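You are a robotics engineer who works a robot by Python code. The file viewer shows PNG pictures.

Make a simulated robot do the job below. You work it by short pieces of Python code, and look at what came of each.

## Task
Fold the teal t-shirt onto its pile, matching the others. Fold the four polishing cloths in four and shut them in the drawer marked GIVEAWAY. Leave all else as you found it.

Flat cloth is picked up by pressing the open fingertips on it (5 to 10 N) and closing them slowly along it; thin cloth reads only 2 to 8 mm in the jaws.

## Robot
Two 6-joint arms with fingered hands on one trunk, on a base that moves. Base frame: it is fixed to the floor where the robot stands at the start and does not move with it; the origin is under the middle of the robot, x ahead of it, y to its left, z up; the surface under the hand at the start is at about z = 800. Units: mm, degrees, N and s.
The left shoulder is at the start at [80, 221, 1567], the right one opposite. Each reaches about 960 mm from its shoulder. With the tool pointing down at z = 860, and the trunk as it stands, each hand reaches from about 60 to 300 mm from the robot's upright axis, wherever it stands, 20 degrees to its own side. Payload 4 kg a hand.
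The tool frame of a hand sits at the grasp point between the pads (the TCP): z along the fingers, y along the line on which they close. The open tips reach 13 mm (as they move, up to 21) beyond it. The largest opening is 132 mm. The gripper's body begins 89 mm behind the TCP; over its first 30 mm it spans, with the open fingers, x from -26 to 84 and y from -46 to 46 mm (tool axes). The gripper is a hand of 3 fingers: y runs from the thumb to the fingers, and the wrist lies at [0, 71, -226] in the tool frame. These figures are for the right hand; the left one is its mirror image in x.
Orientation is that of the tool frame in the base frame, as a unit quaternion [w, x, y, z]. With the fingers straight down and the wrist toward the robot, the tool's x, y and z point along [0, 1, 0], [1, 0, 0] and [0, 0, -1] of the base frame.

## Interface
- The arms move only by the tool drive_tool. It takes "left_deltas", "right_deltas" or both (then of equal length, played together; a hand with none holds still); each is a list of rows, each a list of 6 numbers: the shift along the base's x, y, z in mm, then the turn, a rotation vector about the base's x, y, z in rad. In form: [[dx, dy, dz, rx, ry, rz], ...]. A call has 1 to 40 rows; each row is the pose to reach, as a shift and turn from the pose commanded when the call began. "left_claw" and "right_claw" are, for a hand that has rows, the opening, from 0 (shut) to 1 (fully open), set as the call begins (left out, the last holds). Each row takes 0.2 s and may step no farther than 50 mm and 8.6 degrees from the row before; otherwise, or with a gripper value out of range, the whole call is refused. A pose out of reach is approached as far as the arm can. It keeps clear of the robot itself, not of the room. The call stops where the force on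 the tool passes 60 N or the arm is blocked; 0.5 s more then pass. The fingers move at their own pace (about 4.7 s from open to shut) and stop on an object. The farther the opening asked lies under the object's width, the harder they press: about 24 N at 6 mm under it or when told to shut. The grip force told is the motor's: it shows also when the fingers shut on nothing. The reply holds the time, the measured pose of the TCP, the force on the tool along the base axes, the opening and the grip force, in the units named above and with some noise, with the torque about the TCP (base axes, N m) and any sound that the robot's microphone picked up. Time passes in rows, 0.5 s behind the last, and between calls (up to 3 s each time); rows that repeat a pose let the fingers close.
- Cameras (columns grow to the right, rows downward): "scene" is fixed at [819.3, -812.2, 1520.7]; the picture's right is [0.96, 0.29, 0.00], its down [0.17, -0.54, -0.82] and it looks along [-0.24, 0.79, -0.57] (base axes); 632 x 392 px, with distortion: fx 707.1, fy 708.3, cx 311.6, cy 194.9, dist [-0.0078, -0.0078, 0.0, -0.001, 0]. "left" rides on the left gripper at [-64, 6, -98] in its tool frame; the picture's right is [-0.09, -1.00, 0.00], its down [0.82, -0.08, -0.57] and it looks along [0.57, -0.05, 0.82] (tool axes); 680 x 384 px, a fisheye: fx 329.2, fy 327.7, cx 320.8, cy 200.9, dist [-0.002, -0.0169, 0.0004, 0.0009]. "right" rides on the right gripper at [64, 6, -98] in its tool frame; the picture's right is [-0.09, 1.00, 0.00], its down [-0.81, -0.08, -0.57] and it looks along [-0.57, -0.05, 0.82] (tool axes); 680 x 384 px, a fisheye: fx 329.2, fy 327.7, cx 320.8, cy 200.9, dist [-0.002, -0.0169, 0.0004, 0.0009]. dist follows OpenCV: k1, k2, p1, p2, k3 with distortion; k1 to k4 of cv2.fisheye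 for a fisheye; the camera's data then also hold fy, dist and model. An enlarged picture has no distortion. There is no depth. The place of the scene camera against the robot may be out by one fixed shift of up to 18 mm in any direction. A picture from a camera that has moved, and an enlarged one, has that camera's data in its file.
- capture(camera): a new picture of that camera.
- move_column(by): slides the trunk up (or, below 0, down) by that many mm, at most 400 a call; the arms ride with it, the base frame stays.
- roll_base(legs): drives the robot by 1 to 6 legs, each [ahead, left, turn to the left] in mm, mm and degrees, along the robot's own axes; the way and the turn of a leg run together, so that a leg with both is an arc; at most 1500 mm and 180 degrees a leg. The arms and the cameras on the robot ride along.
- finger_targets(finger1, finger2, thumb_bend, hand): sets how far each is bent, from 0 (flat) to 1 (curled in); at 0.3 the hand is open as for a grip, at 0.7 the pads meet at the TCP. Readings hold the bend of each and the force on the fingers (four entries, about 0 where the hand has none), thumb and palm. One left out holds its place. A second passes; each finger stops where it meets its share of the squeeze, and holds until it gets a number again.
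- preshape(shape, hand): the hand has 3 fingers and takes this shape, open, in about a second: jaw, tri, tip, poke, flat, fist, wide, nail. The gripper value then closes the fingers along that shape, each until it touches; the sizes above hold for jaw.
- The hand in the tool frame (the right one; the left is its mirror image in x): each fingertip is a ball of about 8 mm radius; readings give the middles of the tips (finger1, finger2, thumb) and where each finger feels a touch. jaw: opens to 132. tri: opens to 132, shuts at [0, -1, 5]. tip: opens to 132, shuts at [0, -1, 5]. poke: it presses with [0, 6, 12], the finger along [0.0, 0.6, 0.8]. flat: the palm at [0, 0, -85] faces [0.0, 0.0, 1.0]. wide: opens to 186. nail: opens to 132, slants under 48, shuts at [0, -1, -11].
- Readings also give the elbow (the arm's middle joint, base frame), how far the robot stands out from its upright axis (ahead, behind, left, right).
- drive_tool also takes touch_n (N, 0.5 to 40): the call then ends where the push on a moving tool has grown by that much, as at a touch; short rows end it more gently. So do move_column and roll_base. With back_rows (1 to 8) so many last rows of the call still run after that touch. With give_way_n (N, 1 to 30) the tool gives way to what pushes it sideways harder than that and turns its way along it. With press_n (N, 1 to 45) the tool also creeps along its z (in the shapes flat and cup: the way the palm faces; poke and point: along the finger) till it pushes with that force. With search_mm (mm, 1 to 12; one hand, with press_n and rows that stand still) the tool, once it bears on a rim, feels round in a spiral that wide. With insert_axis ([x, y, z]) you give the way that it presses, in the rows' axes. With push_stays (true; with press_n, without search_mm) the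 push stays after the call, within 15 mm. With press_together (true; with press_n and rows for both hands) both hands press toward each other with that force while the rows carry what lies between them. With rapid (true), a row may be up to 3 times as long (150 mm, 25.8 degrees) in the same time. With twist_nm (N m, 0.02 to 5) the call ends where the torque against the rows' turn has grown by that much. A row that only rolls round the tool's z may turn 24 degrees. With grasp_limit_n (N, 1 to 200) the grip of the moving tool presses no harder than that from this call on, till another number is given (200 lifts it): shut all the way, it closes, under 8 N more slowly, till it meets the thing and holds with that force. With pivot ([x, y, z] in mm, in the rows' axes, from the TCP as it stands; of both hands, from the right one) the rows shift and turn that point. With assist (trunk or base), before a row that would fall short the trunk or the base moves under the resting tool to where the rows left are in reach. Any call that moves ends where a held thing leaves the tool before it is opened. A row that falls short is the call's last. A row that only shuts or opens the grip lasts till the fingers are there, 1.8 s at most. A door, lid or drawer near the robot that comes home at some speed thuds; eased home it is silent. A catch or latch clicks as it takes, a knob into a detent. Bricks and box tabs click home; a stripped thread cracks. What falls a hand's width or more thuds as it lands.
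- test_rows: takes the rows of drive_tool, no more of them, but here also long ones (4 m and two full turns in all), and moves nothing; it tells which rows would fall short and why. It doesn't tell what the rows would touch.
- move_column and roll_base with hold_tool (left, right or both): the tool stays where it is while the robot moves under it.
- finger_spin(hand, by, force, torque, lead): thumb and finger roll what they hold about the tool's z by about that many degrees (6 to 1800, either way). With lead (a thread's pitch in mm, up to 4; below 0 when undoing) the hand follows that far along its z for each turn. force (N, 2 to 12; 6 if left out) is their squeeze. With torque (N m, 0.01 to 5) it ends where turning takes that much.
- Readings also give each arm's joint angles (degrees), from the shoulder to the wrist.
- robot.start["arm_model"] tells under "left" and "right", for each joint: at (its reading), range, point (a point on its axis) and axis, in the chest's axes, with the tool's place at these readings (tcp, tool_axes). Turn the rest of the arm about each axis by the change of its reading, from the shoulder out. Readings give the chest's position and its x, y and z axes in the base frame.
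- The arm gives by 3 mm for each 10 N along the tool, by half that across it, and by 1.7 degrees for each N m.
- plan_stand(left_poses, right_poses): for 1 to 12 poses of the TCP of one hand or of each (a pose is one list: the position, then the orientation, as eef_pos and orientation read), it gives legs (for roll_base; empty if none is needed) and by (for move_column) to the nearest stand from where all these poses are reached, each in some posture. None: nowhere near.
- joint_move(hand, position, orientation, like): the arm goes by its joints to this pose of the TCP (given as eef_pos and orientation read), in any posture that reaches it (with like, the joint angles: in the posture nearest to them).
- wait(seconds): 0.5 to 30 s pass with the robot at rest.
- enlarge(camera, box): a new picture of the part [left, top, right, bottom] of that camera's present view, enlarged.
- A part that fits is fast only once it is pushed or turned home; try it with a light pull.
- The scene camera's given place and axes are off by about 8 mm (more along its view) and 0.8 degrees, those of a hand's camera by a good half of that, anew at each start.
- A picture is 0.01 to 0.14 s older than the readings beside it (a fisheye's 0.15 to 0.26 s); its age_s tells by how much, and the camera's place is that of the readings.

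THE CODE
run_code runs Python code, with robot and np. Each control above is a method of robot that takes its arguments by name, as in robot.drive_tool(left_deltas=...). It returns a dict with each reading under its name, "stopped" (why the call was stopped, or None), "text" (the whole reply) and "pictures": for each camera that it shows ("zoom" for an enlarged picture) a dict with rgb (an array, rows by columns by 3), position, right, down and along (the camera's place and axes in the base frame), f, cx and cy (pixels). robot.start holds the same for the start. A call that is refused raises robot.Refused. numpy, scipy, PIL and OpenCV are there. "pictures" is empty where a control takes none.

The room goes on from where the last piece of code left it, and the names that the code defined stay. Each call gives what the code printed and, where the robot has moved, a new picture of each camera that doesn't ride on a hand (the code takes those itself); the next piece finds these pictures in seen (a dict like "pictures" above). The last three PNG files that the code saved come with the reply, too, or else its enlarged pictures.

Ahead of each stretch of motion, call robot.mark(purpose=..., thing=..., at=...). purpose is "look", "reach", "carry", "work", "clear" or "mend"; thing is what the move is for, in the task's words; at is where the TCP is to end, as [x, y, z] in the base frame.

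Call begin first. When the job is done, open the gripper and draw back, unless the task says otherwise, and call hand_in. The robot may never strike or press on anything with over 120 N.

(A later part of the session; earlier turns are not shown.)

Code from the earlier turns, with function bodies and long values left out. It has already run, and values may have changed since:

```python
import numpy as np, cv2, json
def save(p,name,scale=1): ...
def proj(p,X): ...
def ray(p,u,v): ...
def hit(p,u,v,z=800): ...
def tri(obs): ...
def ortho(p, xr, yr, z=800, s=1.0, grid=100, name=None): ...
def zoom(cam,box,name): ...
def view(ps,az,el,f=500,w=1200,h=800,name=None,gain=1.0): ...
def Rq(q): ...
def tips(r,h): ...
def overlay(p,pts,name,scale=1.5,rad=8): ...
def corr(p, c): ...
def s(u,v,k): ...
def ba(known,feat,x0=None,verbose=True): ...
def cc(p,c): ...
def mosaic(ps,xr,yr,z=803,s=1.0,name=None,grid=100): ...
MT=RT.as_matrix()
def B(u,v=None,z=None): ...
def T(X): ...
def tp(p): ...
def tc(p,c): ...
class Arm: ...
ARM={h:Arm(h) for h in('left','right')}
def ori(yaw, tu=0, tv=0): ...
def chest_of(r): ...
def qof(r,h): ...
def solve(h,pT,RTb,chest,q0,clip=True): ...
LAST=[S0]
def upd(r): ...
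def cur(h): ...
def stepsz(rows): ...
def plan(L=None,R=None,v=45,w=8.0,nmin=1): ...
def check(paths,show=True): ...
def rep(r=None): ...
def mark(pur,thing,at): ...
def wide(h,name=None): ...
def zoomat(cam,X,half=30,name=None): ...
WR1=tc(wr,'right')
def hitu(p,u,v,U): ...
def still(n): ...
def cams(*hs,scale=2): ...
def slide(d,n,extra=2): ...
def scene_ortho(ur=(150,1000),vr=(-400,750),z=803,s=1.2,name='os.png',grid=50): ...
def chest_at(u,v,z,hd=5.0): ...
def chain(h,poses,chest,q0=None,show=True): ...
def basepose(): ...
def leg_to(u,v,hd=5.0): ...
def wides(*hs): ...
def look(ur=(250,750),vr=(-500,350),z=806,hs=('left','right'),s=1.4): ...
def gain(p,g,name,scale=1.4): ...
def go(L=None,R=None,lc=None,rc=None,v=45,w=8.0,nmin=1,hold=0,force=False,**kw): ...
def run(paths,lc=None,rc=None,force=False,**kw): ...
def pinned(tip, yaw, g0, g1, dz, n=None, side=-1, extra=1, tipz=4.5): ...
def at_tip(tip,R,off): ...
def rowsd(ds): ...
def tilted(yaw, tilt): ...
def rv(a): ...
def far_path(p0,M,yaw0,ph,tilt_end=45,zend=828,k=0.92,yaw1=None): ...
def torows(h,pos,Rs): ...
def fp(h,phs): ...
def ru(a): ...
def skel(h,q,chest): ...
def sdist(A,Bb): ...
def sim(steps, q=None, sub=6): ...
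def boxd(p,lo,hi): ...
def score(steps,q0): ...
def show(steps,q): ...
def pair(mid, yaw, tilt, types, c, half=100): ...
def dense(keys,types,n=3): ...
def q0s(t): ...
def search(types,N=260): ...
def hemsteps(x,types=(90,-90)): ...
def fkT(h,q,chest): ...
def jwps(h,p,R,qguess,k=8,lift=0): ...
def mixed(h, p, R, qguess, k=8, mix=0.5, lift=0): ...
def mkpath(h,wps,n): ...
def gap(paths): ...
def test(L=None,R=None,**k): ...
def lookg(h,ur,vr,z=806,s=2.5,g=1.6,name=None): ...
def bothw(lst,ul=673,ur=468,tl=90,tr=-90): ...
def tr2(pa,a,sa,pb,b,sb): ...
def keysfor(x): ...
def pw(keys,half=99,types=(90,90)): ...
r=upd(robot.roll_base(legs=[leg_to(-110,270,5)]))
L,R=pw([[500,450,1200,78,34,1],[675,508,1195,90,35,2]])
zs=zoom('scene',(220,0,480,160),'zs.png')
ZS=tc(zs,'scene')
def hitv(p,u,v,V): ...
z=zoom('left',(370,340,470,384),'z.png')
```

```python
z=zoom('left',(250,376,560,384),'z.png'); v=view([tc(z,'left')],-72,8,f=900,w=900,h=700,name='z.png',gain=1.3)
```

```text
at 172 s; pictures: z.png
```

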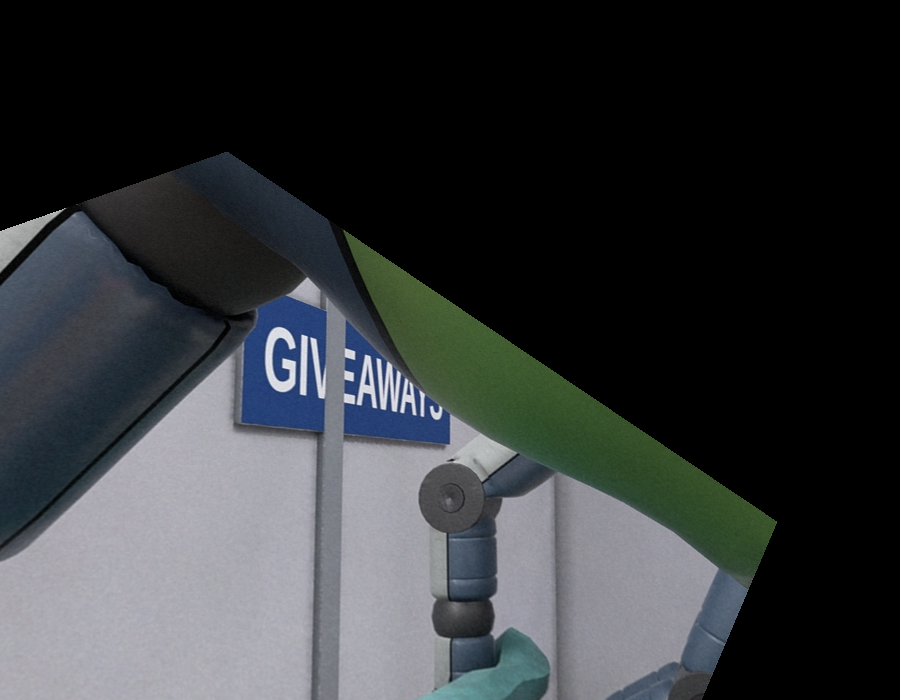

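```python
L,R=pw([[674,508,1145,90,35,1],[657,508,1119,90,35,1.7],[592,508,1088,90,35,3.1],[512,508,1035,90,37,5]])
test(L,R,v=20)
mark('carry','teal t-shirt',L[-1][0])
go(L,R,v=20)
zs=zoom('scene',(200,0,460,160),'zs.png'); gain(zs,1.3,'zs.png',2); ZS=tc(zs,'scene')
```

```text
left n 16 max err 0 min margin 12 q min [ 12.  -1.  77.  20. -35. 129.] max [ 17.  26.  92.  49. -22. 160.] end [ 17.  -1.  92.  49. -22. 129.]
right n 16 max err 0 min margin 41 q min [ -45.   20.   43.  -77.  -45. -120.] max [-34.  44.  65. -57. -36. -96.] end [-45.  20.  65. -77. -45. -96.]
gap 80
every row is in reach
t 175.6 stopped None base [-139.2, 269.6, 5.2] chest [-136.8, 266.2, 1579.9]
  left [ 511.2  606.6 1035. ] y ['-0.80', '-0.00', '-0.60'] z ['0.60', '0.00', '-0.80'] F [0.1, 0.0, 1.2] gap 8.2 grip 24.0 q [ 17.  -2.  93.  49. -22. 129.]
  right [ 512.   408.2 1035.6] y ['-0.80', '0.00', '-0.61'] z ['0.61', '0.00', '-0.80'] F [-0.5, -0.3, -0.7] gap 7.9 grip 23.6 q [-45.  19.  66. -77. -45. -96.]
at 176 s; pictures: scene, zs.png
```

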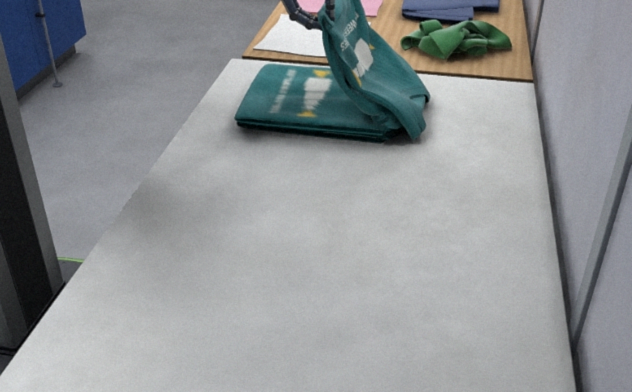

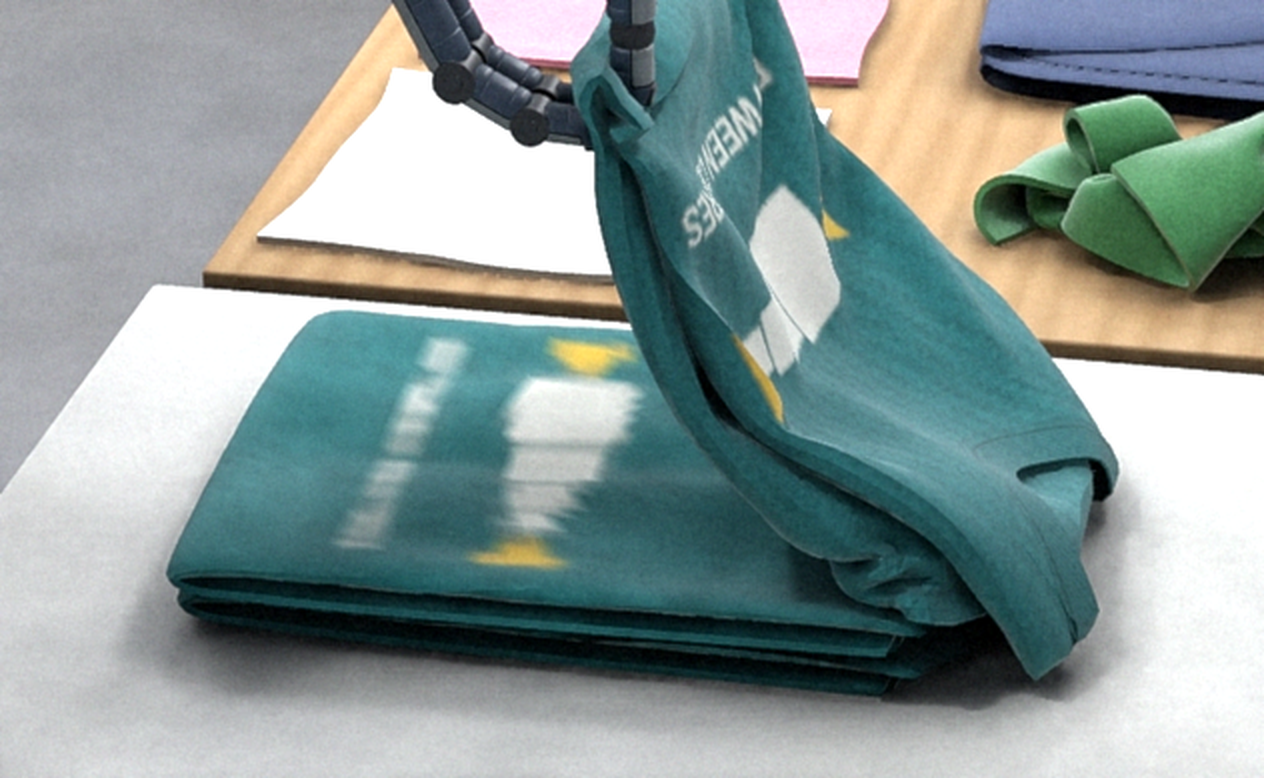

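```python
L,R=pw([[432,508,970,90,40,1],[378,508,905,90,42,2],[360,508,878,90,42,2.5]])
test(L,R,v=20)
mark('carry','teal t-shirt',L[-1][0])
go(L,R,v=20)
zs=zoom('scene',(200,20,460,170),'zs.png'); gain(zs,1.3,'zs.png',2); ZS=tc(zs,'scene')
lookg('left',(250,780),(300,760),z=840,s=1.7,g=1.2); lookg('right',(250,780),(300,760),z=840,s=1.7,g=1.4);
```

```text
left n 16 max err 0 min margin 40 q min [ 17. -14.  73.  51. -36.  46.] max [ 29.  -2.  92. 124. -20. 127.] end [ 29. -13.  73. 124. -36.  46.]
right n 16 max err 0 min margin 32 q min [ -61.   13.   34. -102.  -62.  -94.] max [-45.  19.  65. -78. -45. -52.] end [ -61.   18.   34. -102.  -62.  -52.]
gap 70
every row is in reach
t 180.0 stopped None base [-139.2, 269.6, 5.2] chest [-137.8, 266.1, 1579.9]
  left [360.4 607.3 878.5] y ['-0.74', '0.00', '-0.67'] z ['0.67', '0.00', '-0.74'] F [0.6, -0.1, 1.6] gap 8.2 grip 24.3 q [ 30. -14.  73. 123. -36.  46.]
  right [360.2 409.4 878.8] y ['-0.74', '0.00', '-0.67'] z ['0.67', '-0.00', '-0.74'] F [0.1, -0.6, -0.2] gap 7.8 grip 24.1 q [ -62.   18.   36. -101.  -63.  -52.]
at 181 s; pictures: scene, zs.png, o_left.png, o_right.png
```

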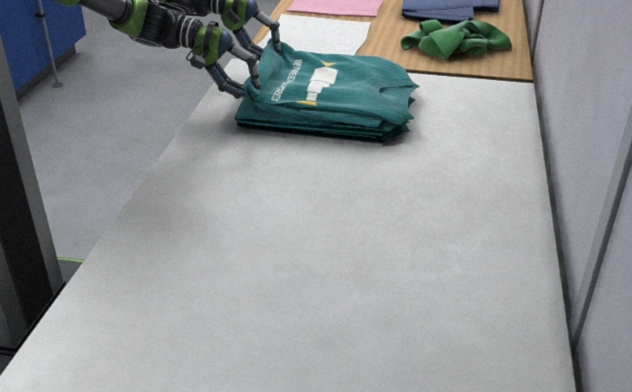

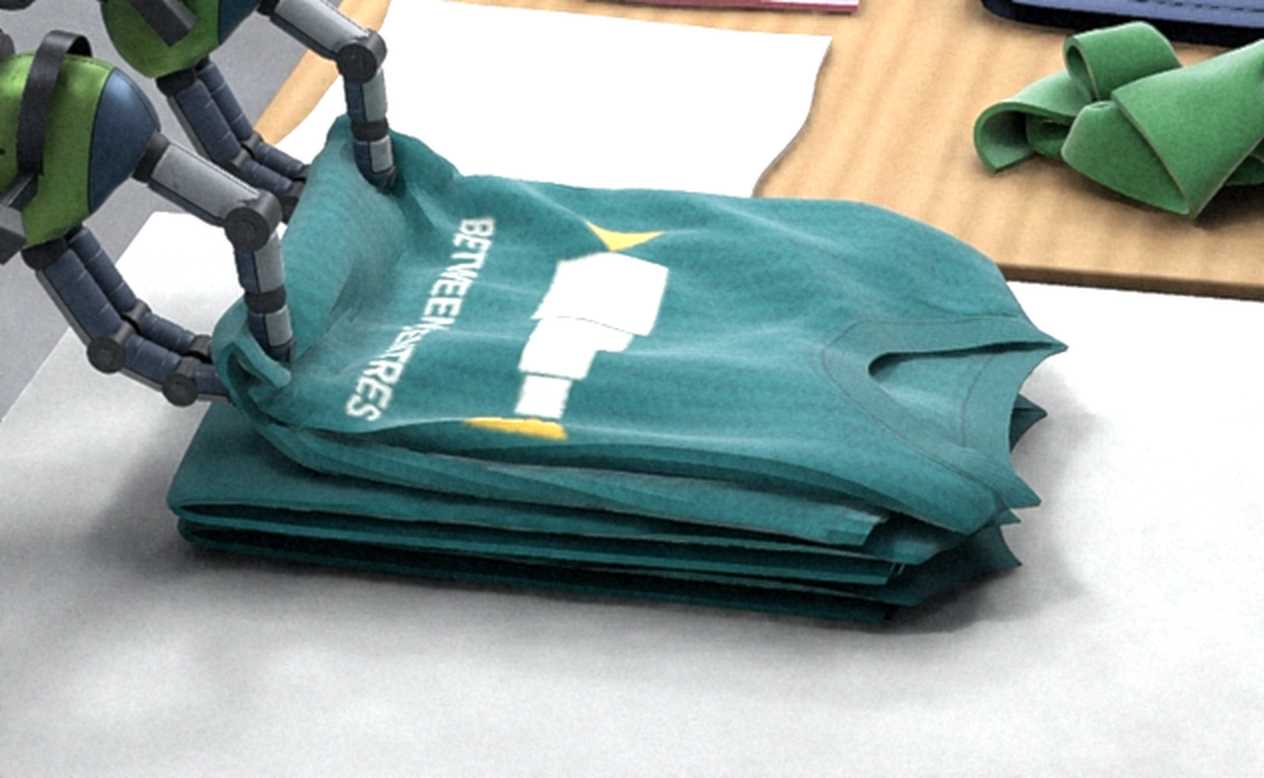

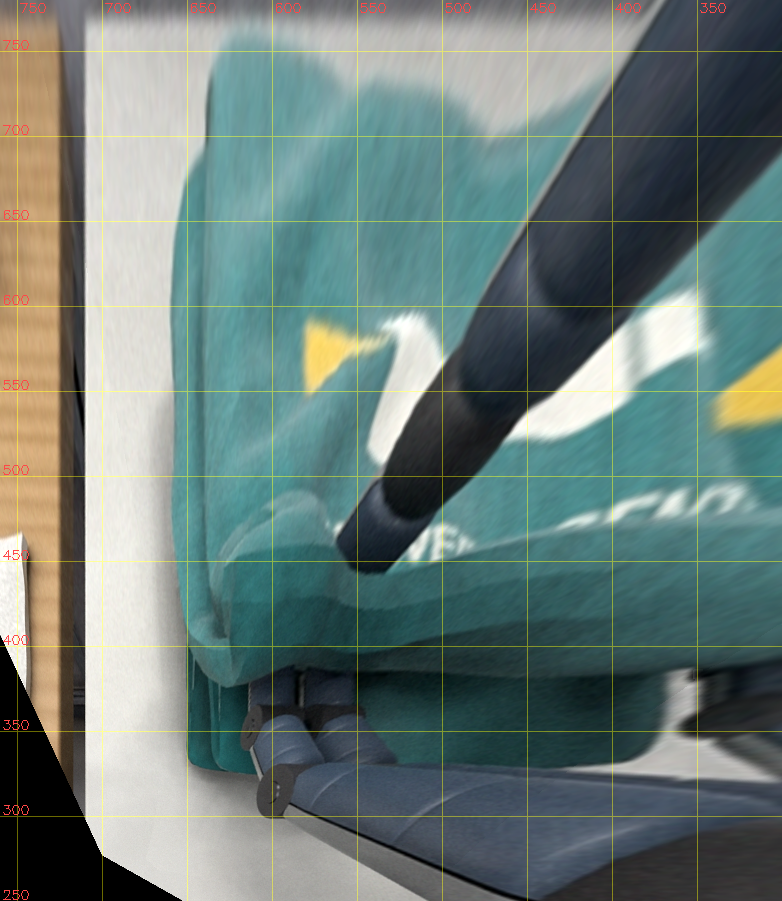

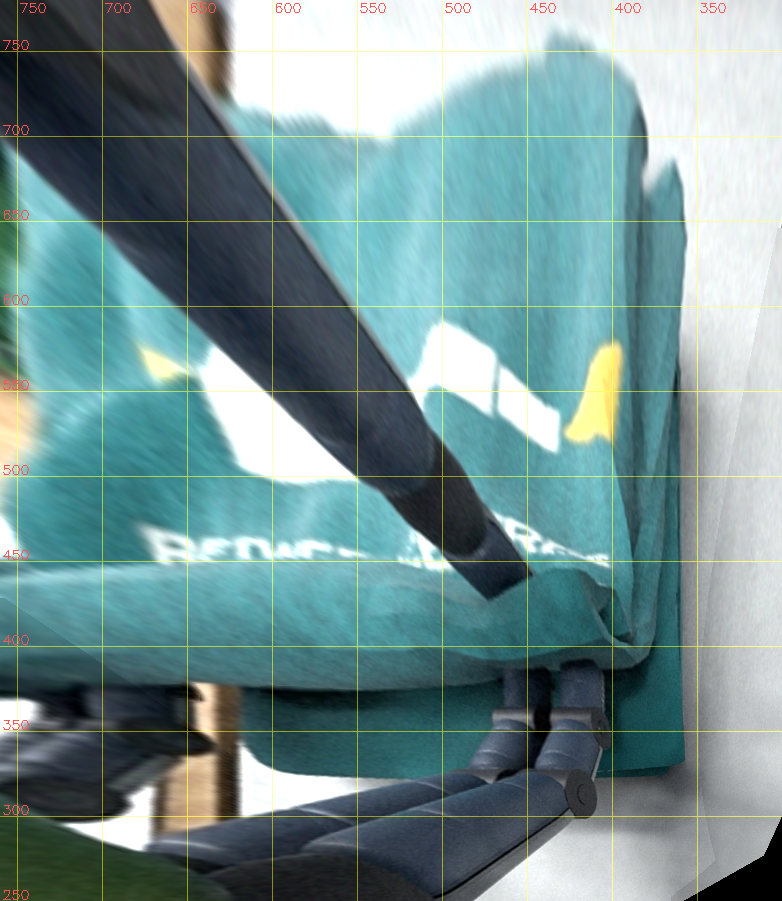

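```python
L,R=pw([[346,508,858,90,43,1]],half=100)
mark('carry','teal t-shirt',L[-1][0])
go(L,R,v=10)
zs=zoom('scene',(200,20,460,170),'zs0.png'); gain(zs,1.3,'zs0.png',2)
L,R=pw([[344,508,862,90,42,1],[335,508,864,90,36,2],[300,508,864,90,22,3.5],[285,508,895,90,15,4.6]],half=100)
test(L,R,v=14,w=5)
mark('clear','teal t-shirt',L[-1][0])
go(L,R,lc=0.27,rc=0.27,v=14,w=5)
zs=zoom('scene',(200,20,460,170),'zs.png'); gain(zs,1.3,'zs.png',2); ZS=tc(zs,'scene')
```

```text
t 182.1 stopped None base [-139.1, 269.6, 5.2] chest [-137.7, 266.5, 1580.5]
  left [345.5 608.1 858.7] y ['-0.73', '-0.01', '-0.68'] z ['0.68', '0.00', '-0.73'] F [1.6, -0.9, 3.5] gap 8.1 grip 24.0 q [ 32. -13.  67. 127. -41.  41.]
  right [345.5 408.3 858.4] y ['-0.73', '-0.01', '-0.68'] z ['0.68', '0.00', '-0.73'] F [0.9, 0.0, 2.2] gap 7.9 grip 24.2 q [ -64.   28.   11. -107.  -68.  -37.]
left n 12 max err 0 min margin 37 q min [ 29. -21.  67.  46. -40.  41.] max [ 31. -13.  96. 127. -28. 121.] end [ 29. -21.  96.  46. -33. 121.]
right n 12 max err 1217 min margin -1 q min [ -70.   27.    1. -109. -115.  -38.] max [-63. 125.  12. -69. -65. 173.] end [-69. 125.   1. -87. -78. 173.]
gap 67
every row is in reach
t 186.5 stopped None base [-139.2, 269.6, 5.2] chest [-138.4, 265.6, 1580.3]
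  left [284.2 607.6 894.5] y ['-0.96', '-0.00', '-0.26'] z ['0.26', '-0.00', '-0.96'] F [-0.4, -0.1, 0.5] gap 34.6 grip 0.1 q [ 30. -21.  96.  48. -34. 120.]
  right [285.5 408.3 893.6] y ['-0.97', '0.00', '-0.26'] z ['0.26', '-0.00', '-0.97'] F [-0.1, -0.2, -0.2] gap 36.3 grip 0.0 q [-61.   6.  70. -57. -59. -95.]
at 186 s; pictures: scene, zs0.png, zs.png
```

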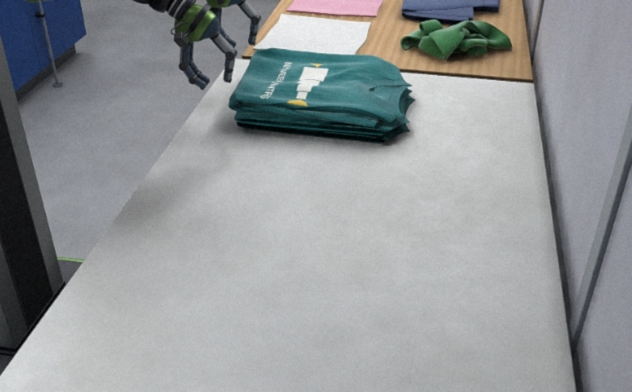

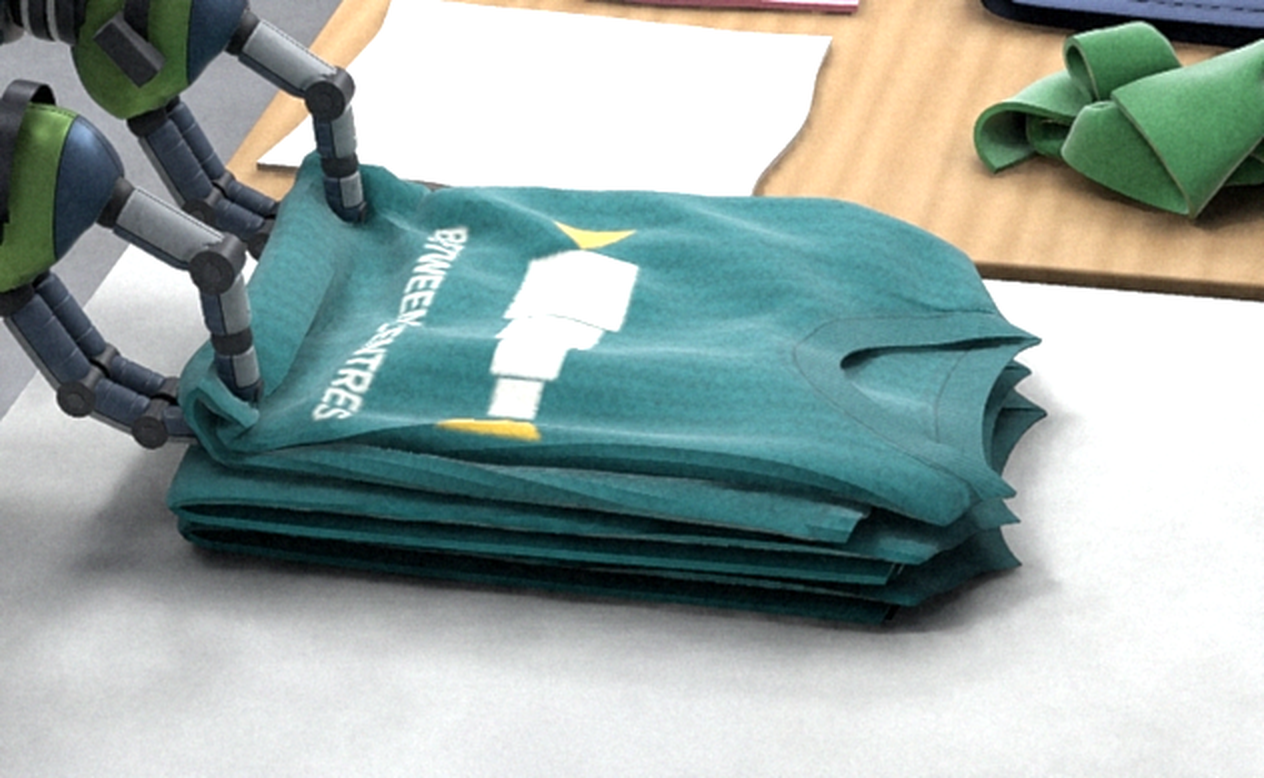

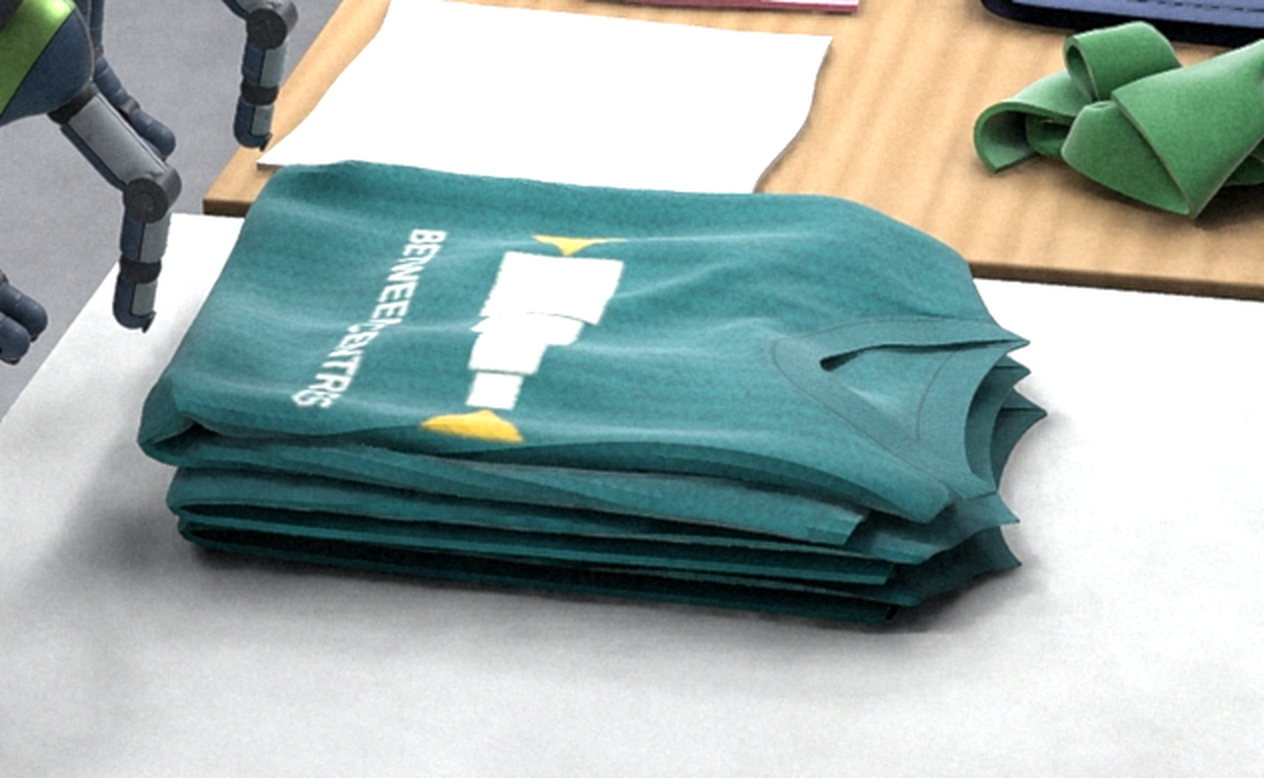

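```python
import inspect, time
ps=robot.capture(camera='scene')['pictures']['scene']; save(ps,'scene.png',2)
WL=tc(wide('left','wl.png'),'left'); WR=tc(wide('right','wr.png'),'right')
```

```text
at 186 s; pictures: scene.png, wl.png, wr.png
```

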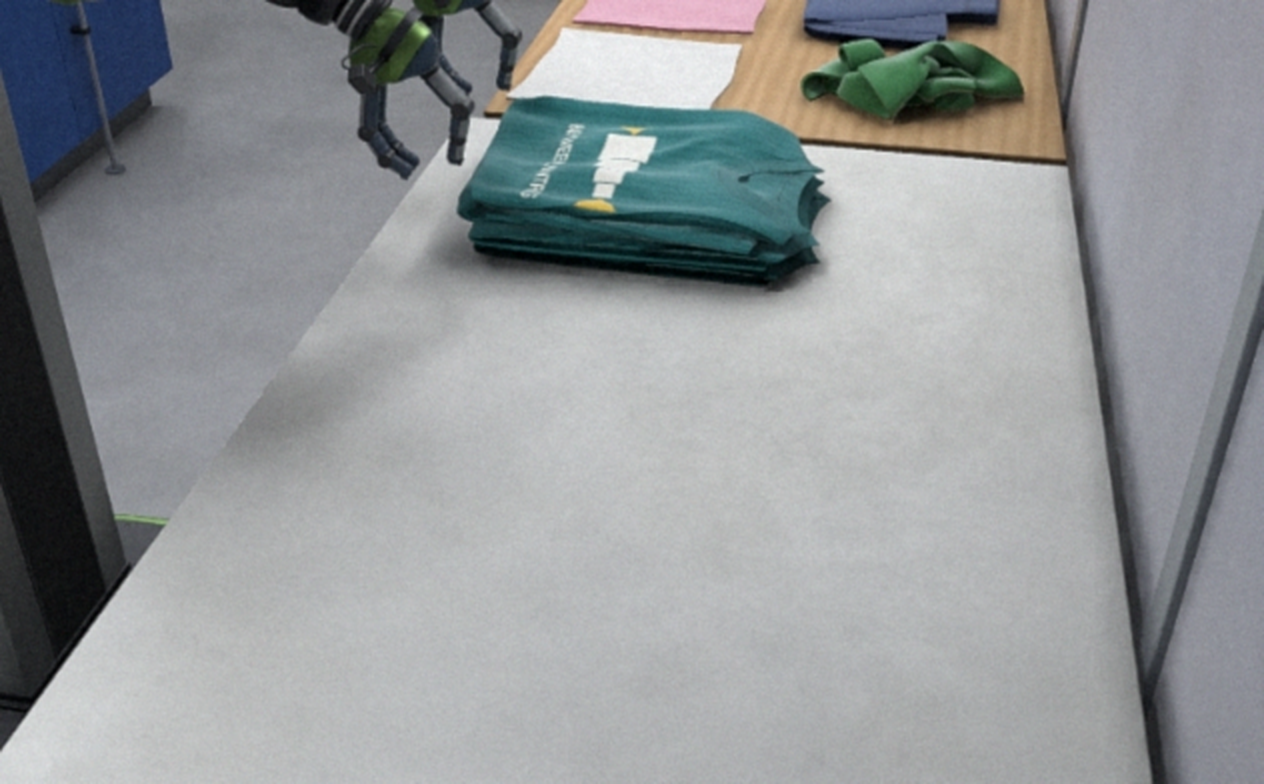

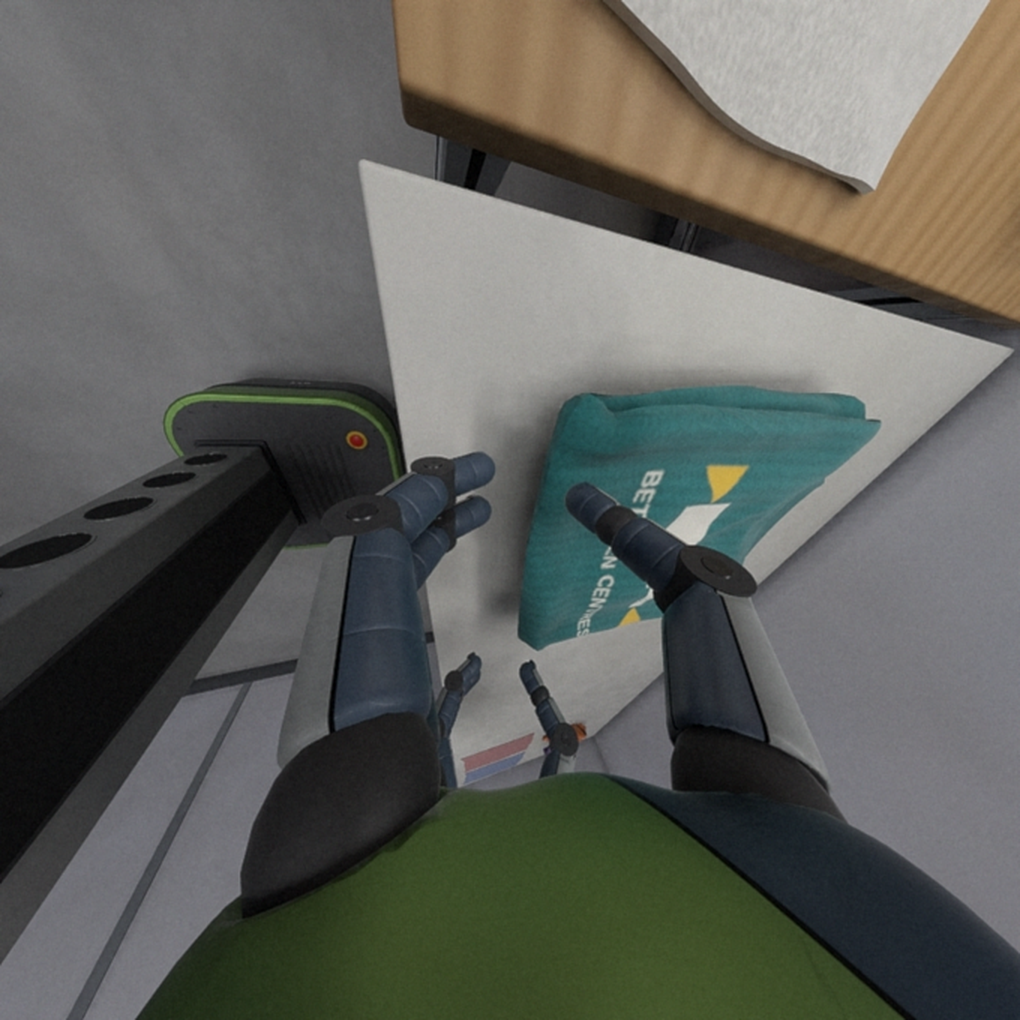

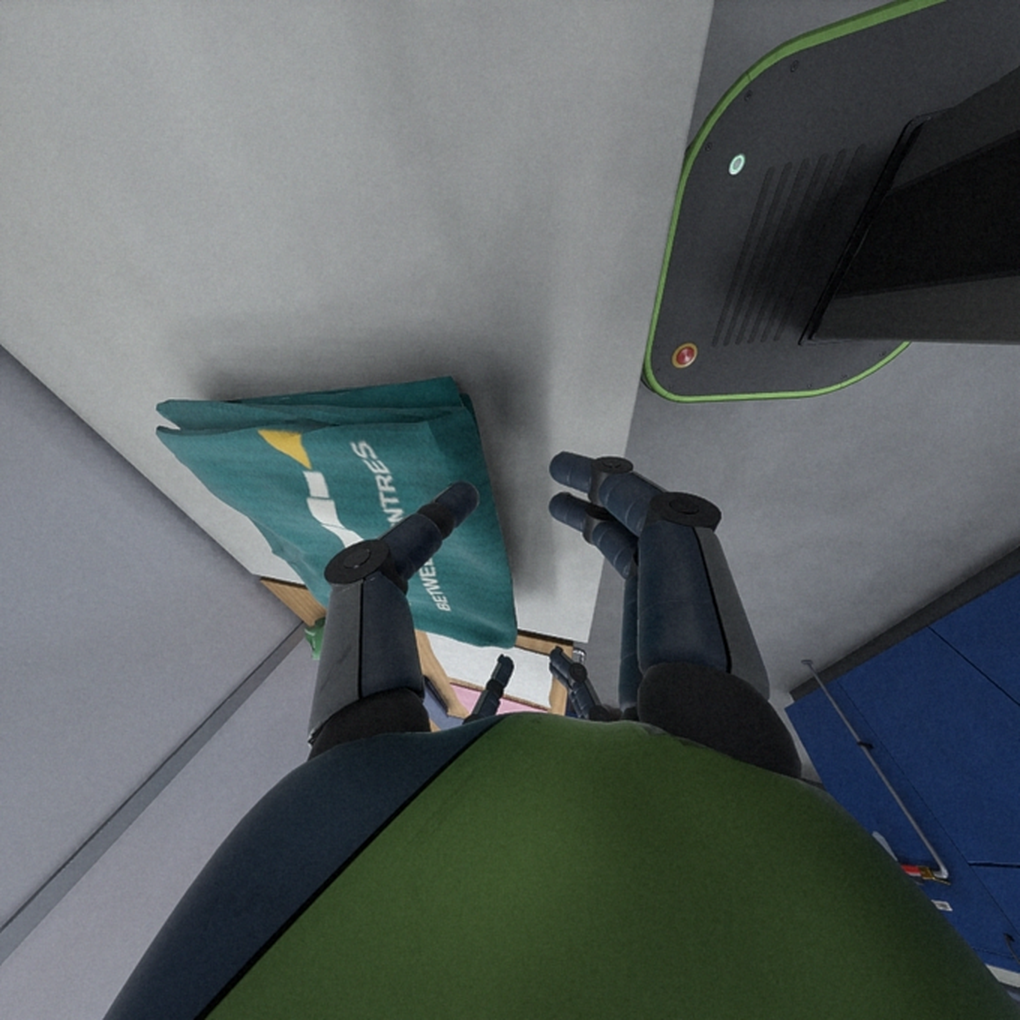

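```python
for h in('left','right'):
    m=robot.start['arm_model'][h]
    print(h,{k:(v if k not in('joints',) else [(j['range'],np.round(j['point']),np.round(j['axis'],2)) for j in v]) for k,v in m.items()})
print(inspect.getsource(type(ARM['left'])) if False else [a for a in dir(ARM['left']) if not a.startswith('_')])
print(WR1['position'],WR1['along'],WR1['rgb'].shape)
ortho(WR1,(100,800),(-1200,-350),z=801,s=1.3,grid=50,name='o1.png')
save(WR1,'wr1.png',1.5)
zoomat('scene',[380,900,800],70,'zs.png');
```

```text
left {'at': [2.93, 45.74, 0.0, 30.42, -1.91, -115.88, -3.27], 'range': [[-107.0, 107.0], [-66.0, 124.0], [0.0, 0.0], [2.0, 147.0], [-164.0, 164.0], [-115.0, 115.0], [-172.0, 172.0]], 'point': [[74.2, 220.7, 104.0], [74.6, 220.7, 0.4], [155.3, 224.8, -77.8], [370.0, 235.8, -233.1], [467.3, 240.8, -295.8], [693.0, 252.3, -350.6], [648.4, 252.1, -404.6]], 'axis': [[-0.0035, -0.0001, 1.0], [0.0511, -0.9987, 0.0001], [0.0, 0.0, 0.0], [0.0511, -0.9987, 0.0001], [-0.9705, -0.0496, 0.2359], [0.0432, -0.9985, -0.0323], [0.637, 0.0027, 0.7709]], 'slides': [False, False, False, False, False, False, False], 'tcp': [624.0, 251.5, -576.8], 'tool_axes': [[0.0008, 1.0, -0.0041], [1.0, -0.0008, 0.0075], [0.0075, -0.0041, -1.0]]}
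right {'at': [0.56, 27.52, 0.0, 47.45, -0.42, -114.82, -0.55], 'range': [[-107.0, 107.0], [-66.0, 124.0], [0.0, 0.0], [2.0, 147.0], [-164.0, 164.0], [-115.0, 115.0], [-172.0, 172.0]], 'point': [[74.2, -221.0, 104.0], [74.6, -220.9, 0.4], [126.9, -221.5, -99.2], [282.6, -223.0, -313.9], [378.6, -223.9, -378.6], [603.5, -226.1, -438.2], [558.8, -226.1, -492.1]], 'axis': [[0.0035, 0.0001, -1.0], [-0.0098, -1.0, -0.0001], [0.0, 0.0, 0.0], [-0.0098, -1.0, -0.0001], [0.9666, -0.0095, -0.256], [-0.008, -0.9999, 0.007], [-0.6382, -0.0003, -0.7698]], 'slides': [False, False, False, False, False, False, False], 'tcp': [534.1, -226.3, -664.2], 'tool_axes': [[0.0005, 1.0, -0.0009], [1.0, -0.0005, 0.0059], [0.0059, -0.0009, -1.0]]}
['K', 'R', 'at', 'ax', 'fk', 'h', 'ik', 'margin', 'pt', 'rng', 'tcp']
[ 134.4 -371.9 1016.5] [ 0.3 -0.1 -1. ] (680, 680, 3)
at 186 s; pictures: o1.png, wr1.png, zs.png
```

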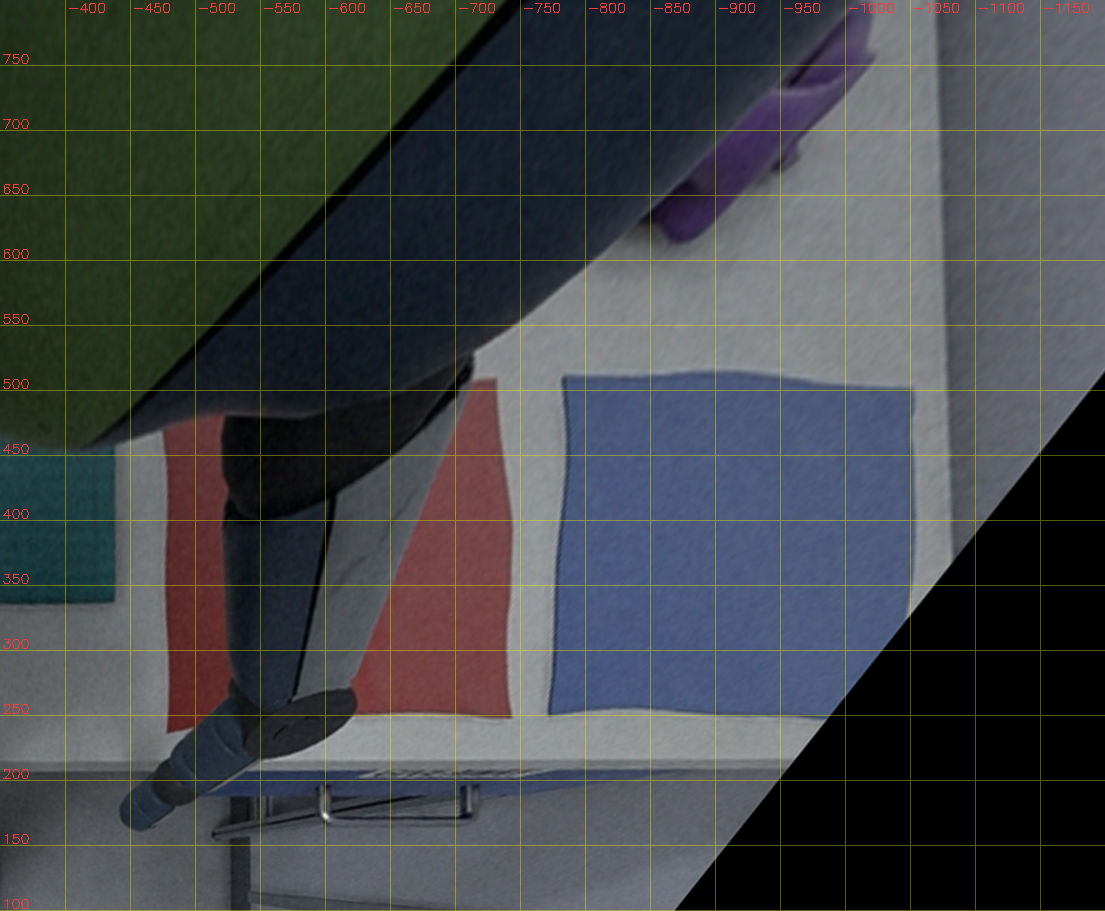

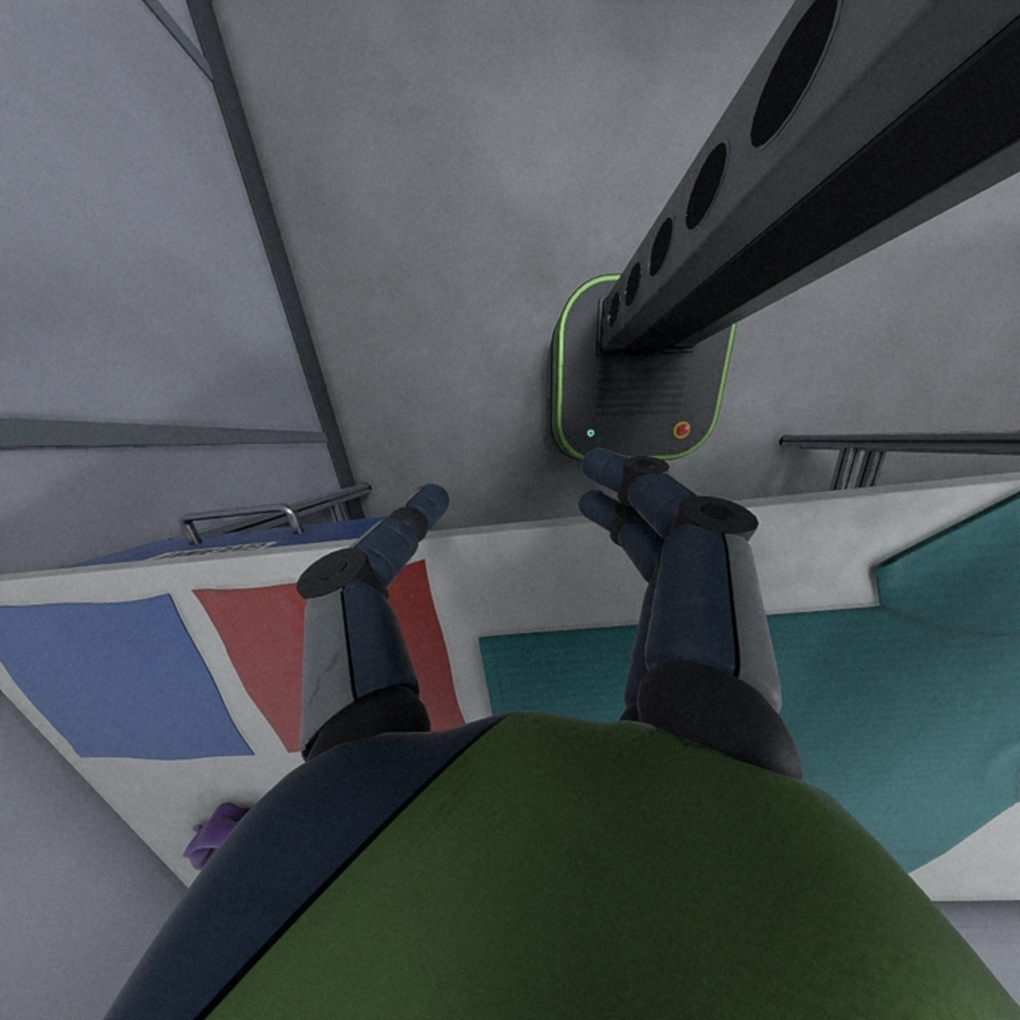

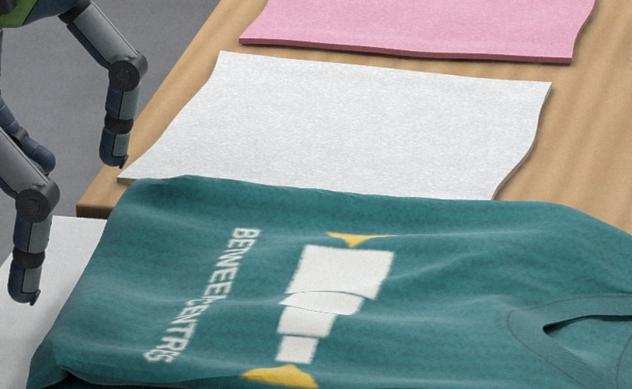

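```python
z1=zoomat('scene',[480,1080,800],28,'z1.png')
z2=zoomat('scene',[280,800,800],28,'z2.png')
p=robot.capture(camera='left')['pictures']['left']; save(p,'l.png',1.8)
print(z1['f'],z1['rgb'].shape,np.linalg.norm(z1['position']-B([480,1080,800])))
```

```text
6396.3 (389, 632, 3) 2105.579684563571
at 186 s; pictures: z1.png, z2.png, l.png
```

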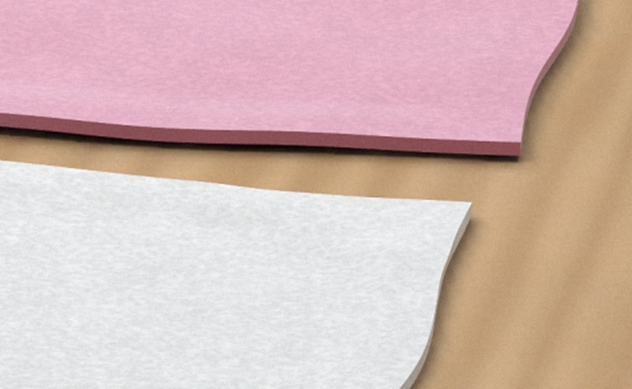

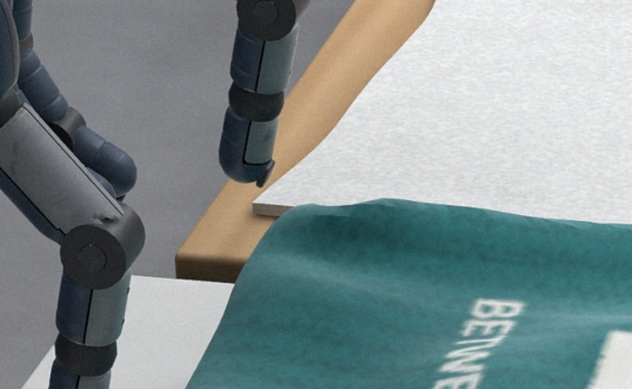

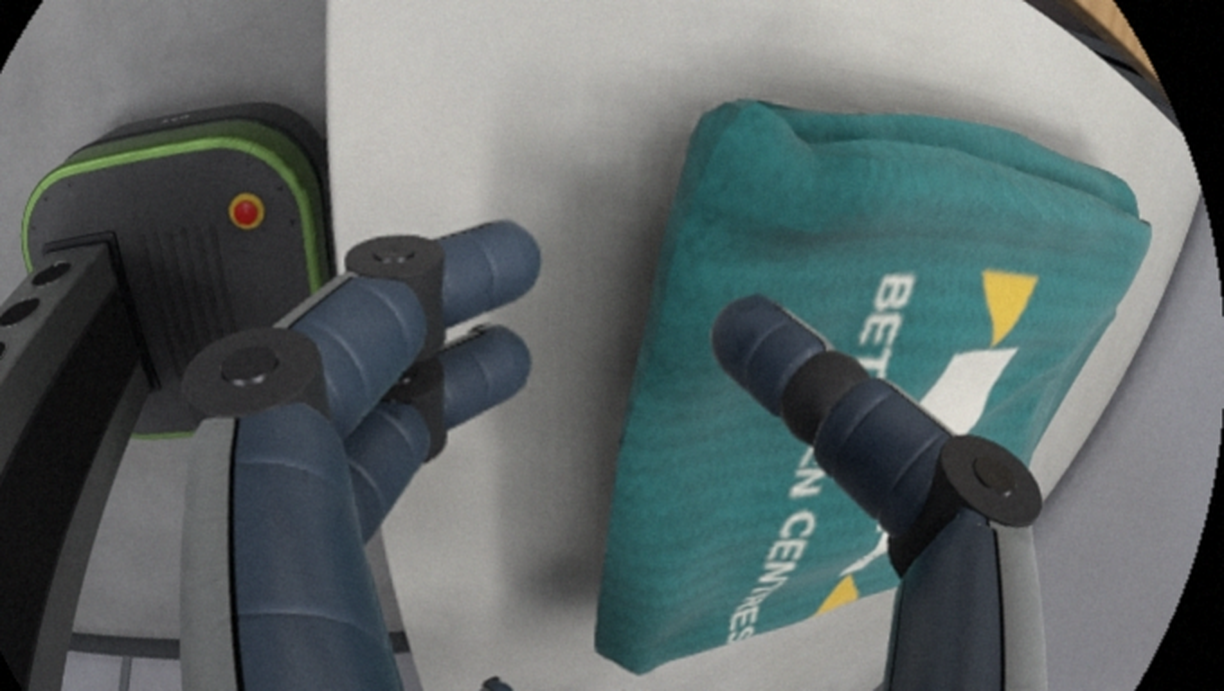

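```python
def foldkeys(uc,vc,d=80,yaw=180,roll=0,us=None):
    us=us or uc-85
    K=[(uc,880,0),(uc,815,0),(uc+25,890,0),(uc+55,965,5),(uc,940,15),(us+25,885,28),(us,828,40),(us-40,850,30)]
    return [((np.array([u,vc+d,z]),ru(-roll)@tilted(yaw,t)),(np.array([u,vc-d,z]),ru(roll)@tilted(yaw,t))) for u,z,t in K]
def wallm(q,c):
    m=1e9
    for a,b,r in skel('right',q,c): m=min(m,min(a[1],b[1])-r+1110)
    return m
def score2(steps,q0):
    q=dict(q0); m=99; g=1e9; bd=1e9; st=99; wm=1e9
    for c,l,r in steps:
        for h,(p,R) in(('left',l),('right',r)):
            q[h],e=ARM[h].ik(c[1].T@(B(p)-c[0]),c[1].T@MT@R,q[h],it=40); m=min(m,ARM[h].margin(q[h])); st=min(st,q[h][2])
            el=ARM[h].fk(q[h])[2][2]; bd=min(bd,boxd(el,np.array([-220,-110,-900]),np.array([-30,110,0])))
            if e>4: return -100-e,None
        g=min(g,sdist(skel('left',q['left'],c),skel('right',q['right'],c))); wm=min(wm,wallm(q['right'],c))
    return min(m,g/1.5,(bd-70)/2,st-15,wm/1.5),(round(m),round(g),round(bd),round(st),round(wm))
q0={h:qof(LAST[0],h) for h in('left','right')}
import itertools
t0=time.time()
for name,(uc,vc) in(('red',(375,-604)),('blue',(380,-911))):
    res=[]
    for bu,bv,hd in itertools.product([-160,-110,-60,-10],[-560,-620,-680,-740],[5,-5,-15,-25]):
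        c=chest_at(bu,bv,1580,hd)
        s=score2([(c,l,r) for l,r in foldkeys(uc,vc)],q0); res.append((round(s[0]),bu,bv,hd,s[1]))
    res.sort(key=lambda a:-a[0]); print(name,time.time()-t0); 
    for r in res[:12]: print('  ',r)
```

```text
red 0.6498875617980957
   (-106, -10, -740, -5, None)
   (-110, -60, -740, -5, None)
   (-112, -160, -740, -15, None)
   (-113, -110, -740, -5, None)
   (-115, -160, -740, -5, None)
   (-118, -10, -680, -25, None)
   (-121, -60, -680, -25, None)
   (-122, -110, -680, -25, None)
   (-122, -60, -740, -25, None)
   (-123, -160, -680, -25, None)
   (-125, -110, -740, -15, None)
   (-131, -160, -740, 5, None)
blue 1.245028018951416
   (-329, -160, -740, -25, None)
   (-337, -160, -740, -15, None)
   (-346, -110, -740, -25, None)
   (-348, -160, -740, -5, None)
   (-350, -110, -740, -15, None)
   (-353, -110, -740, -5, None)
   (-360, -110, -740, 5, None)
   (-361, -160, -680, -25, None)
   (-365, -60, -740, 5, None)
   (-365, -60, -740, -5, None)
   (-366, -60, -740, -15, None)
   (-366, -60, -740, -25, None)
at 186 s; pictures: none, as the robot has not moved
```

```python
c=chest_at(-60,-604,1580,5)
show([(c,l,r) for l,r in foldkeys(375,-604)],q0)
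print(cur('left'),cur('right'),tilted(180,15))
```

```text
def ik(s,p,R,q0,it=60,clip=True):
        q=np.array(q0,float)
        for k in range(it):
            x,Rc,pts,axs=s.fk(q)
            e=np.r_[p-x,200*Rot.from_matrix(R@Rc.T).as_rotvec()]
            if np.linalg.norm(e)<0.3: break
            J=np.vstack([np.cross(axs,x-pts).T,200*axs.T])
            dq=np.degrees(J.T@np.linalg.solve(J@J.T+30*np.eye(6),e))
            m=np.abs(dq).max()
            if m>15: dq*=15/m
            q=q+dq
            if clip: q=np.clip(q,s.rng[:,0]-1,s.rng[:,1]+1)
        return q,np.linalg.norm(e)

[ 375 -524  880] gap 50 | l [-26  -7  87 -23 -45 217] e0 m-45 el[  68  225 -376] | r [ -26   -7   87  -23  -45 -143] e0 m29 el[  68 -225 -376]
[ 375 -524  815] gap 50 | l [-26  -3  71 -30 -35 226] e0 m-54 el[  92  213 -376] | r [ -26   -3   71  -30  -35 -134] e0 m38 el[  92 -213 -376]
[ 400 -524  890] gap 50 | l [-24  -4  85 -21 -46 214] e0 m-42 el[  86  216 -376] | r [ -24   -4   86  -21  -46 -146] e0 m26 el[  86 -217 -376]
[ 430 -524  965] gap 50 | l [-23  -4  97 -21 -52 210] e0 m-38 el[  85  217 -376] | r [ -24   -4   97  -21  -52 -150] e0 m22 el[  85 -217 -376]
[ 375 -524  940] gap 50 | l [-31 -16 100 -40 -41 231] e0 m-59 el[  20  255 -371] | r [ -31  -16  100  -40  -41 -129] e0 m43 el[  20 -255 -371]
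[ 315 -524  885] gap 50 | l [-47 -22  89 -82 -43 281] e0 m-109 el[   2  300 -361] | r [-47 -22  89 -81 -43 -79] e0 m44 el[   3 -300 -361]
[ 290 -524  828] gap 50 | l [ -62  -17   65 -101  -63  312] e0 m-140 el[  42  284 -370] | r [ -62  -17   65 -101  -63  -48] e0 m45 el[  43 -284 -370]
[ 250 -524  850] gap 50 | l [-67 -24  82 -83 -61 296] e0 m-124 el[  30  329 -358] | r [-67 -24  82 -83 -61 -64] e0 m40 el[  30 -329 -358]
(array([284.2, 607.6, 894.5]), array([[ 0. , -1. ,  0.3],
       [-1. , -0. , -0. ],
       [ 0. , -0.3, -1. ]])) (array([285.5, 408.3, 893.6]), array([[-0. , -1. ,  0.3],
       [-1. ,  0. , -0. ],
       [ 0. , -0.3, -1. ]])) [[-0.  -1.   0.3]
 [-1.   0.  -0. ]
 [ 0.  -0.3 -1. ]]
at 186 s; pictures: none, as the robot has not moved
```

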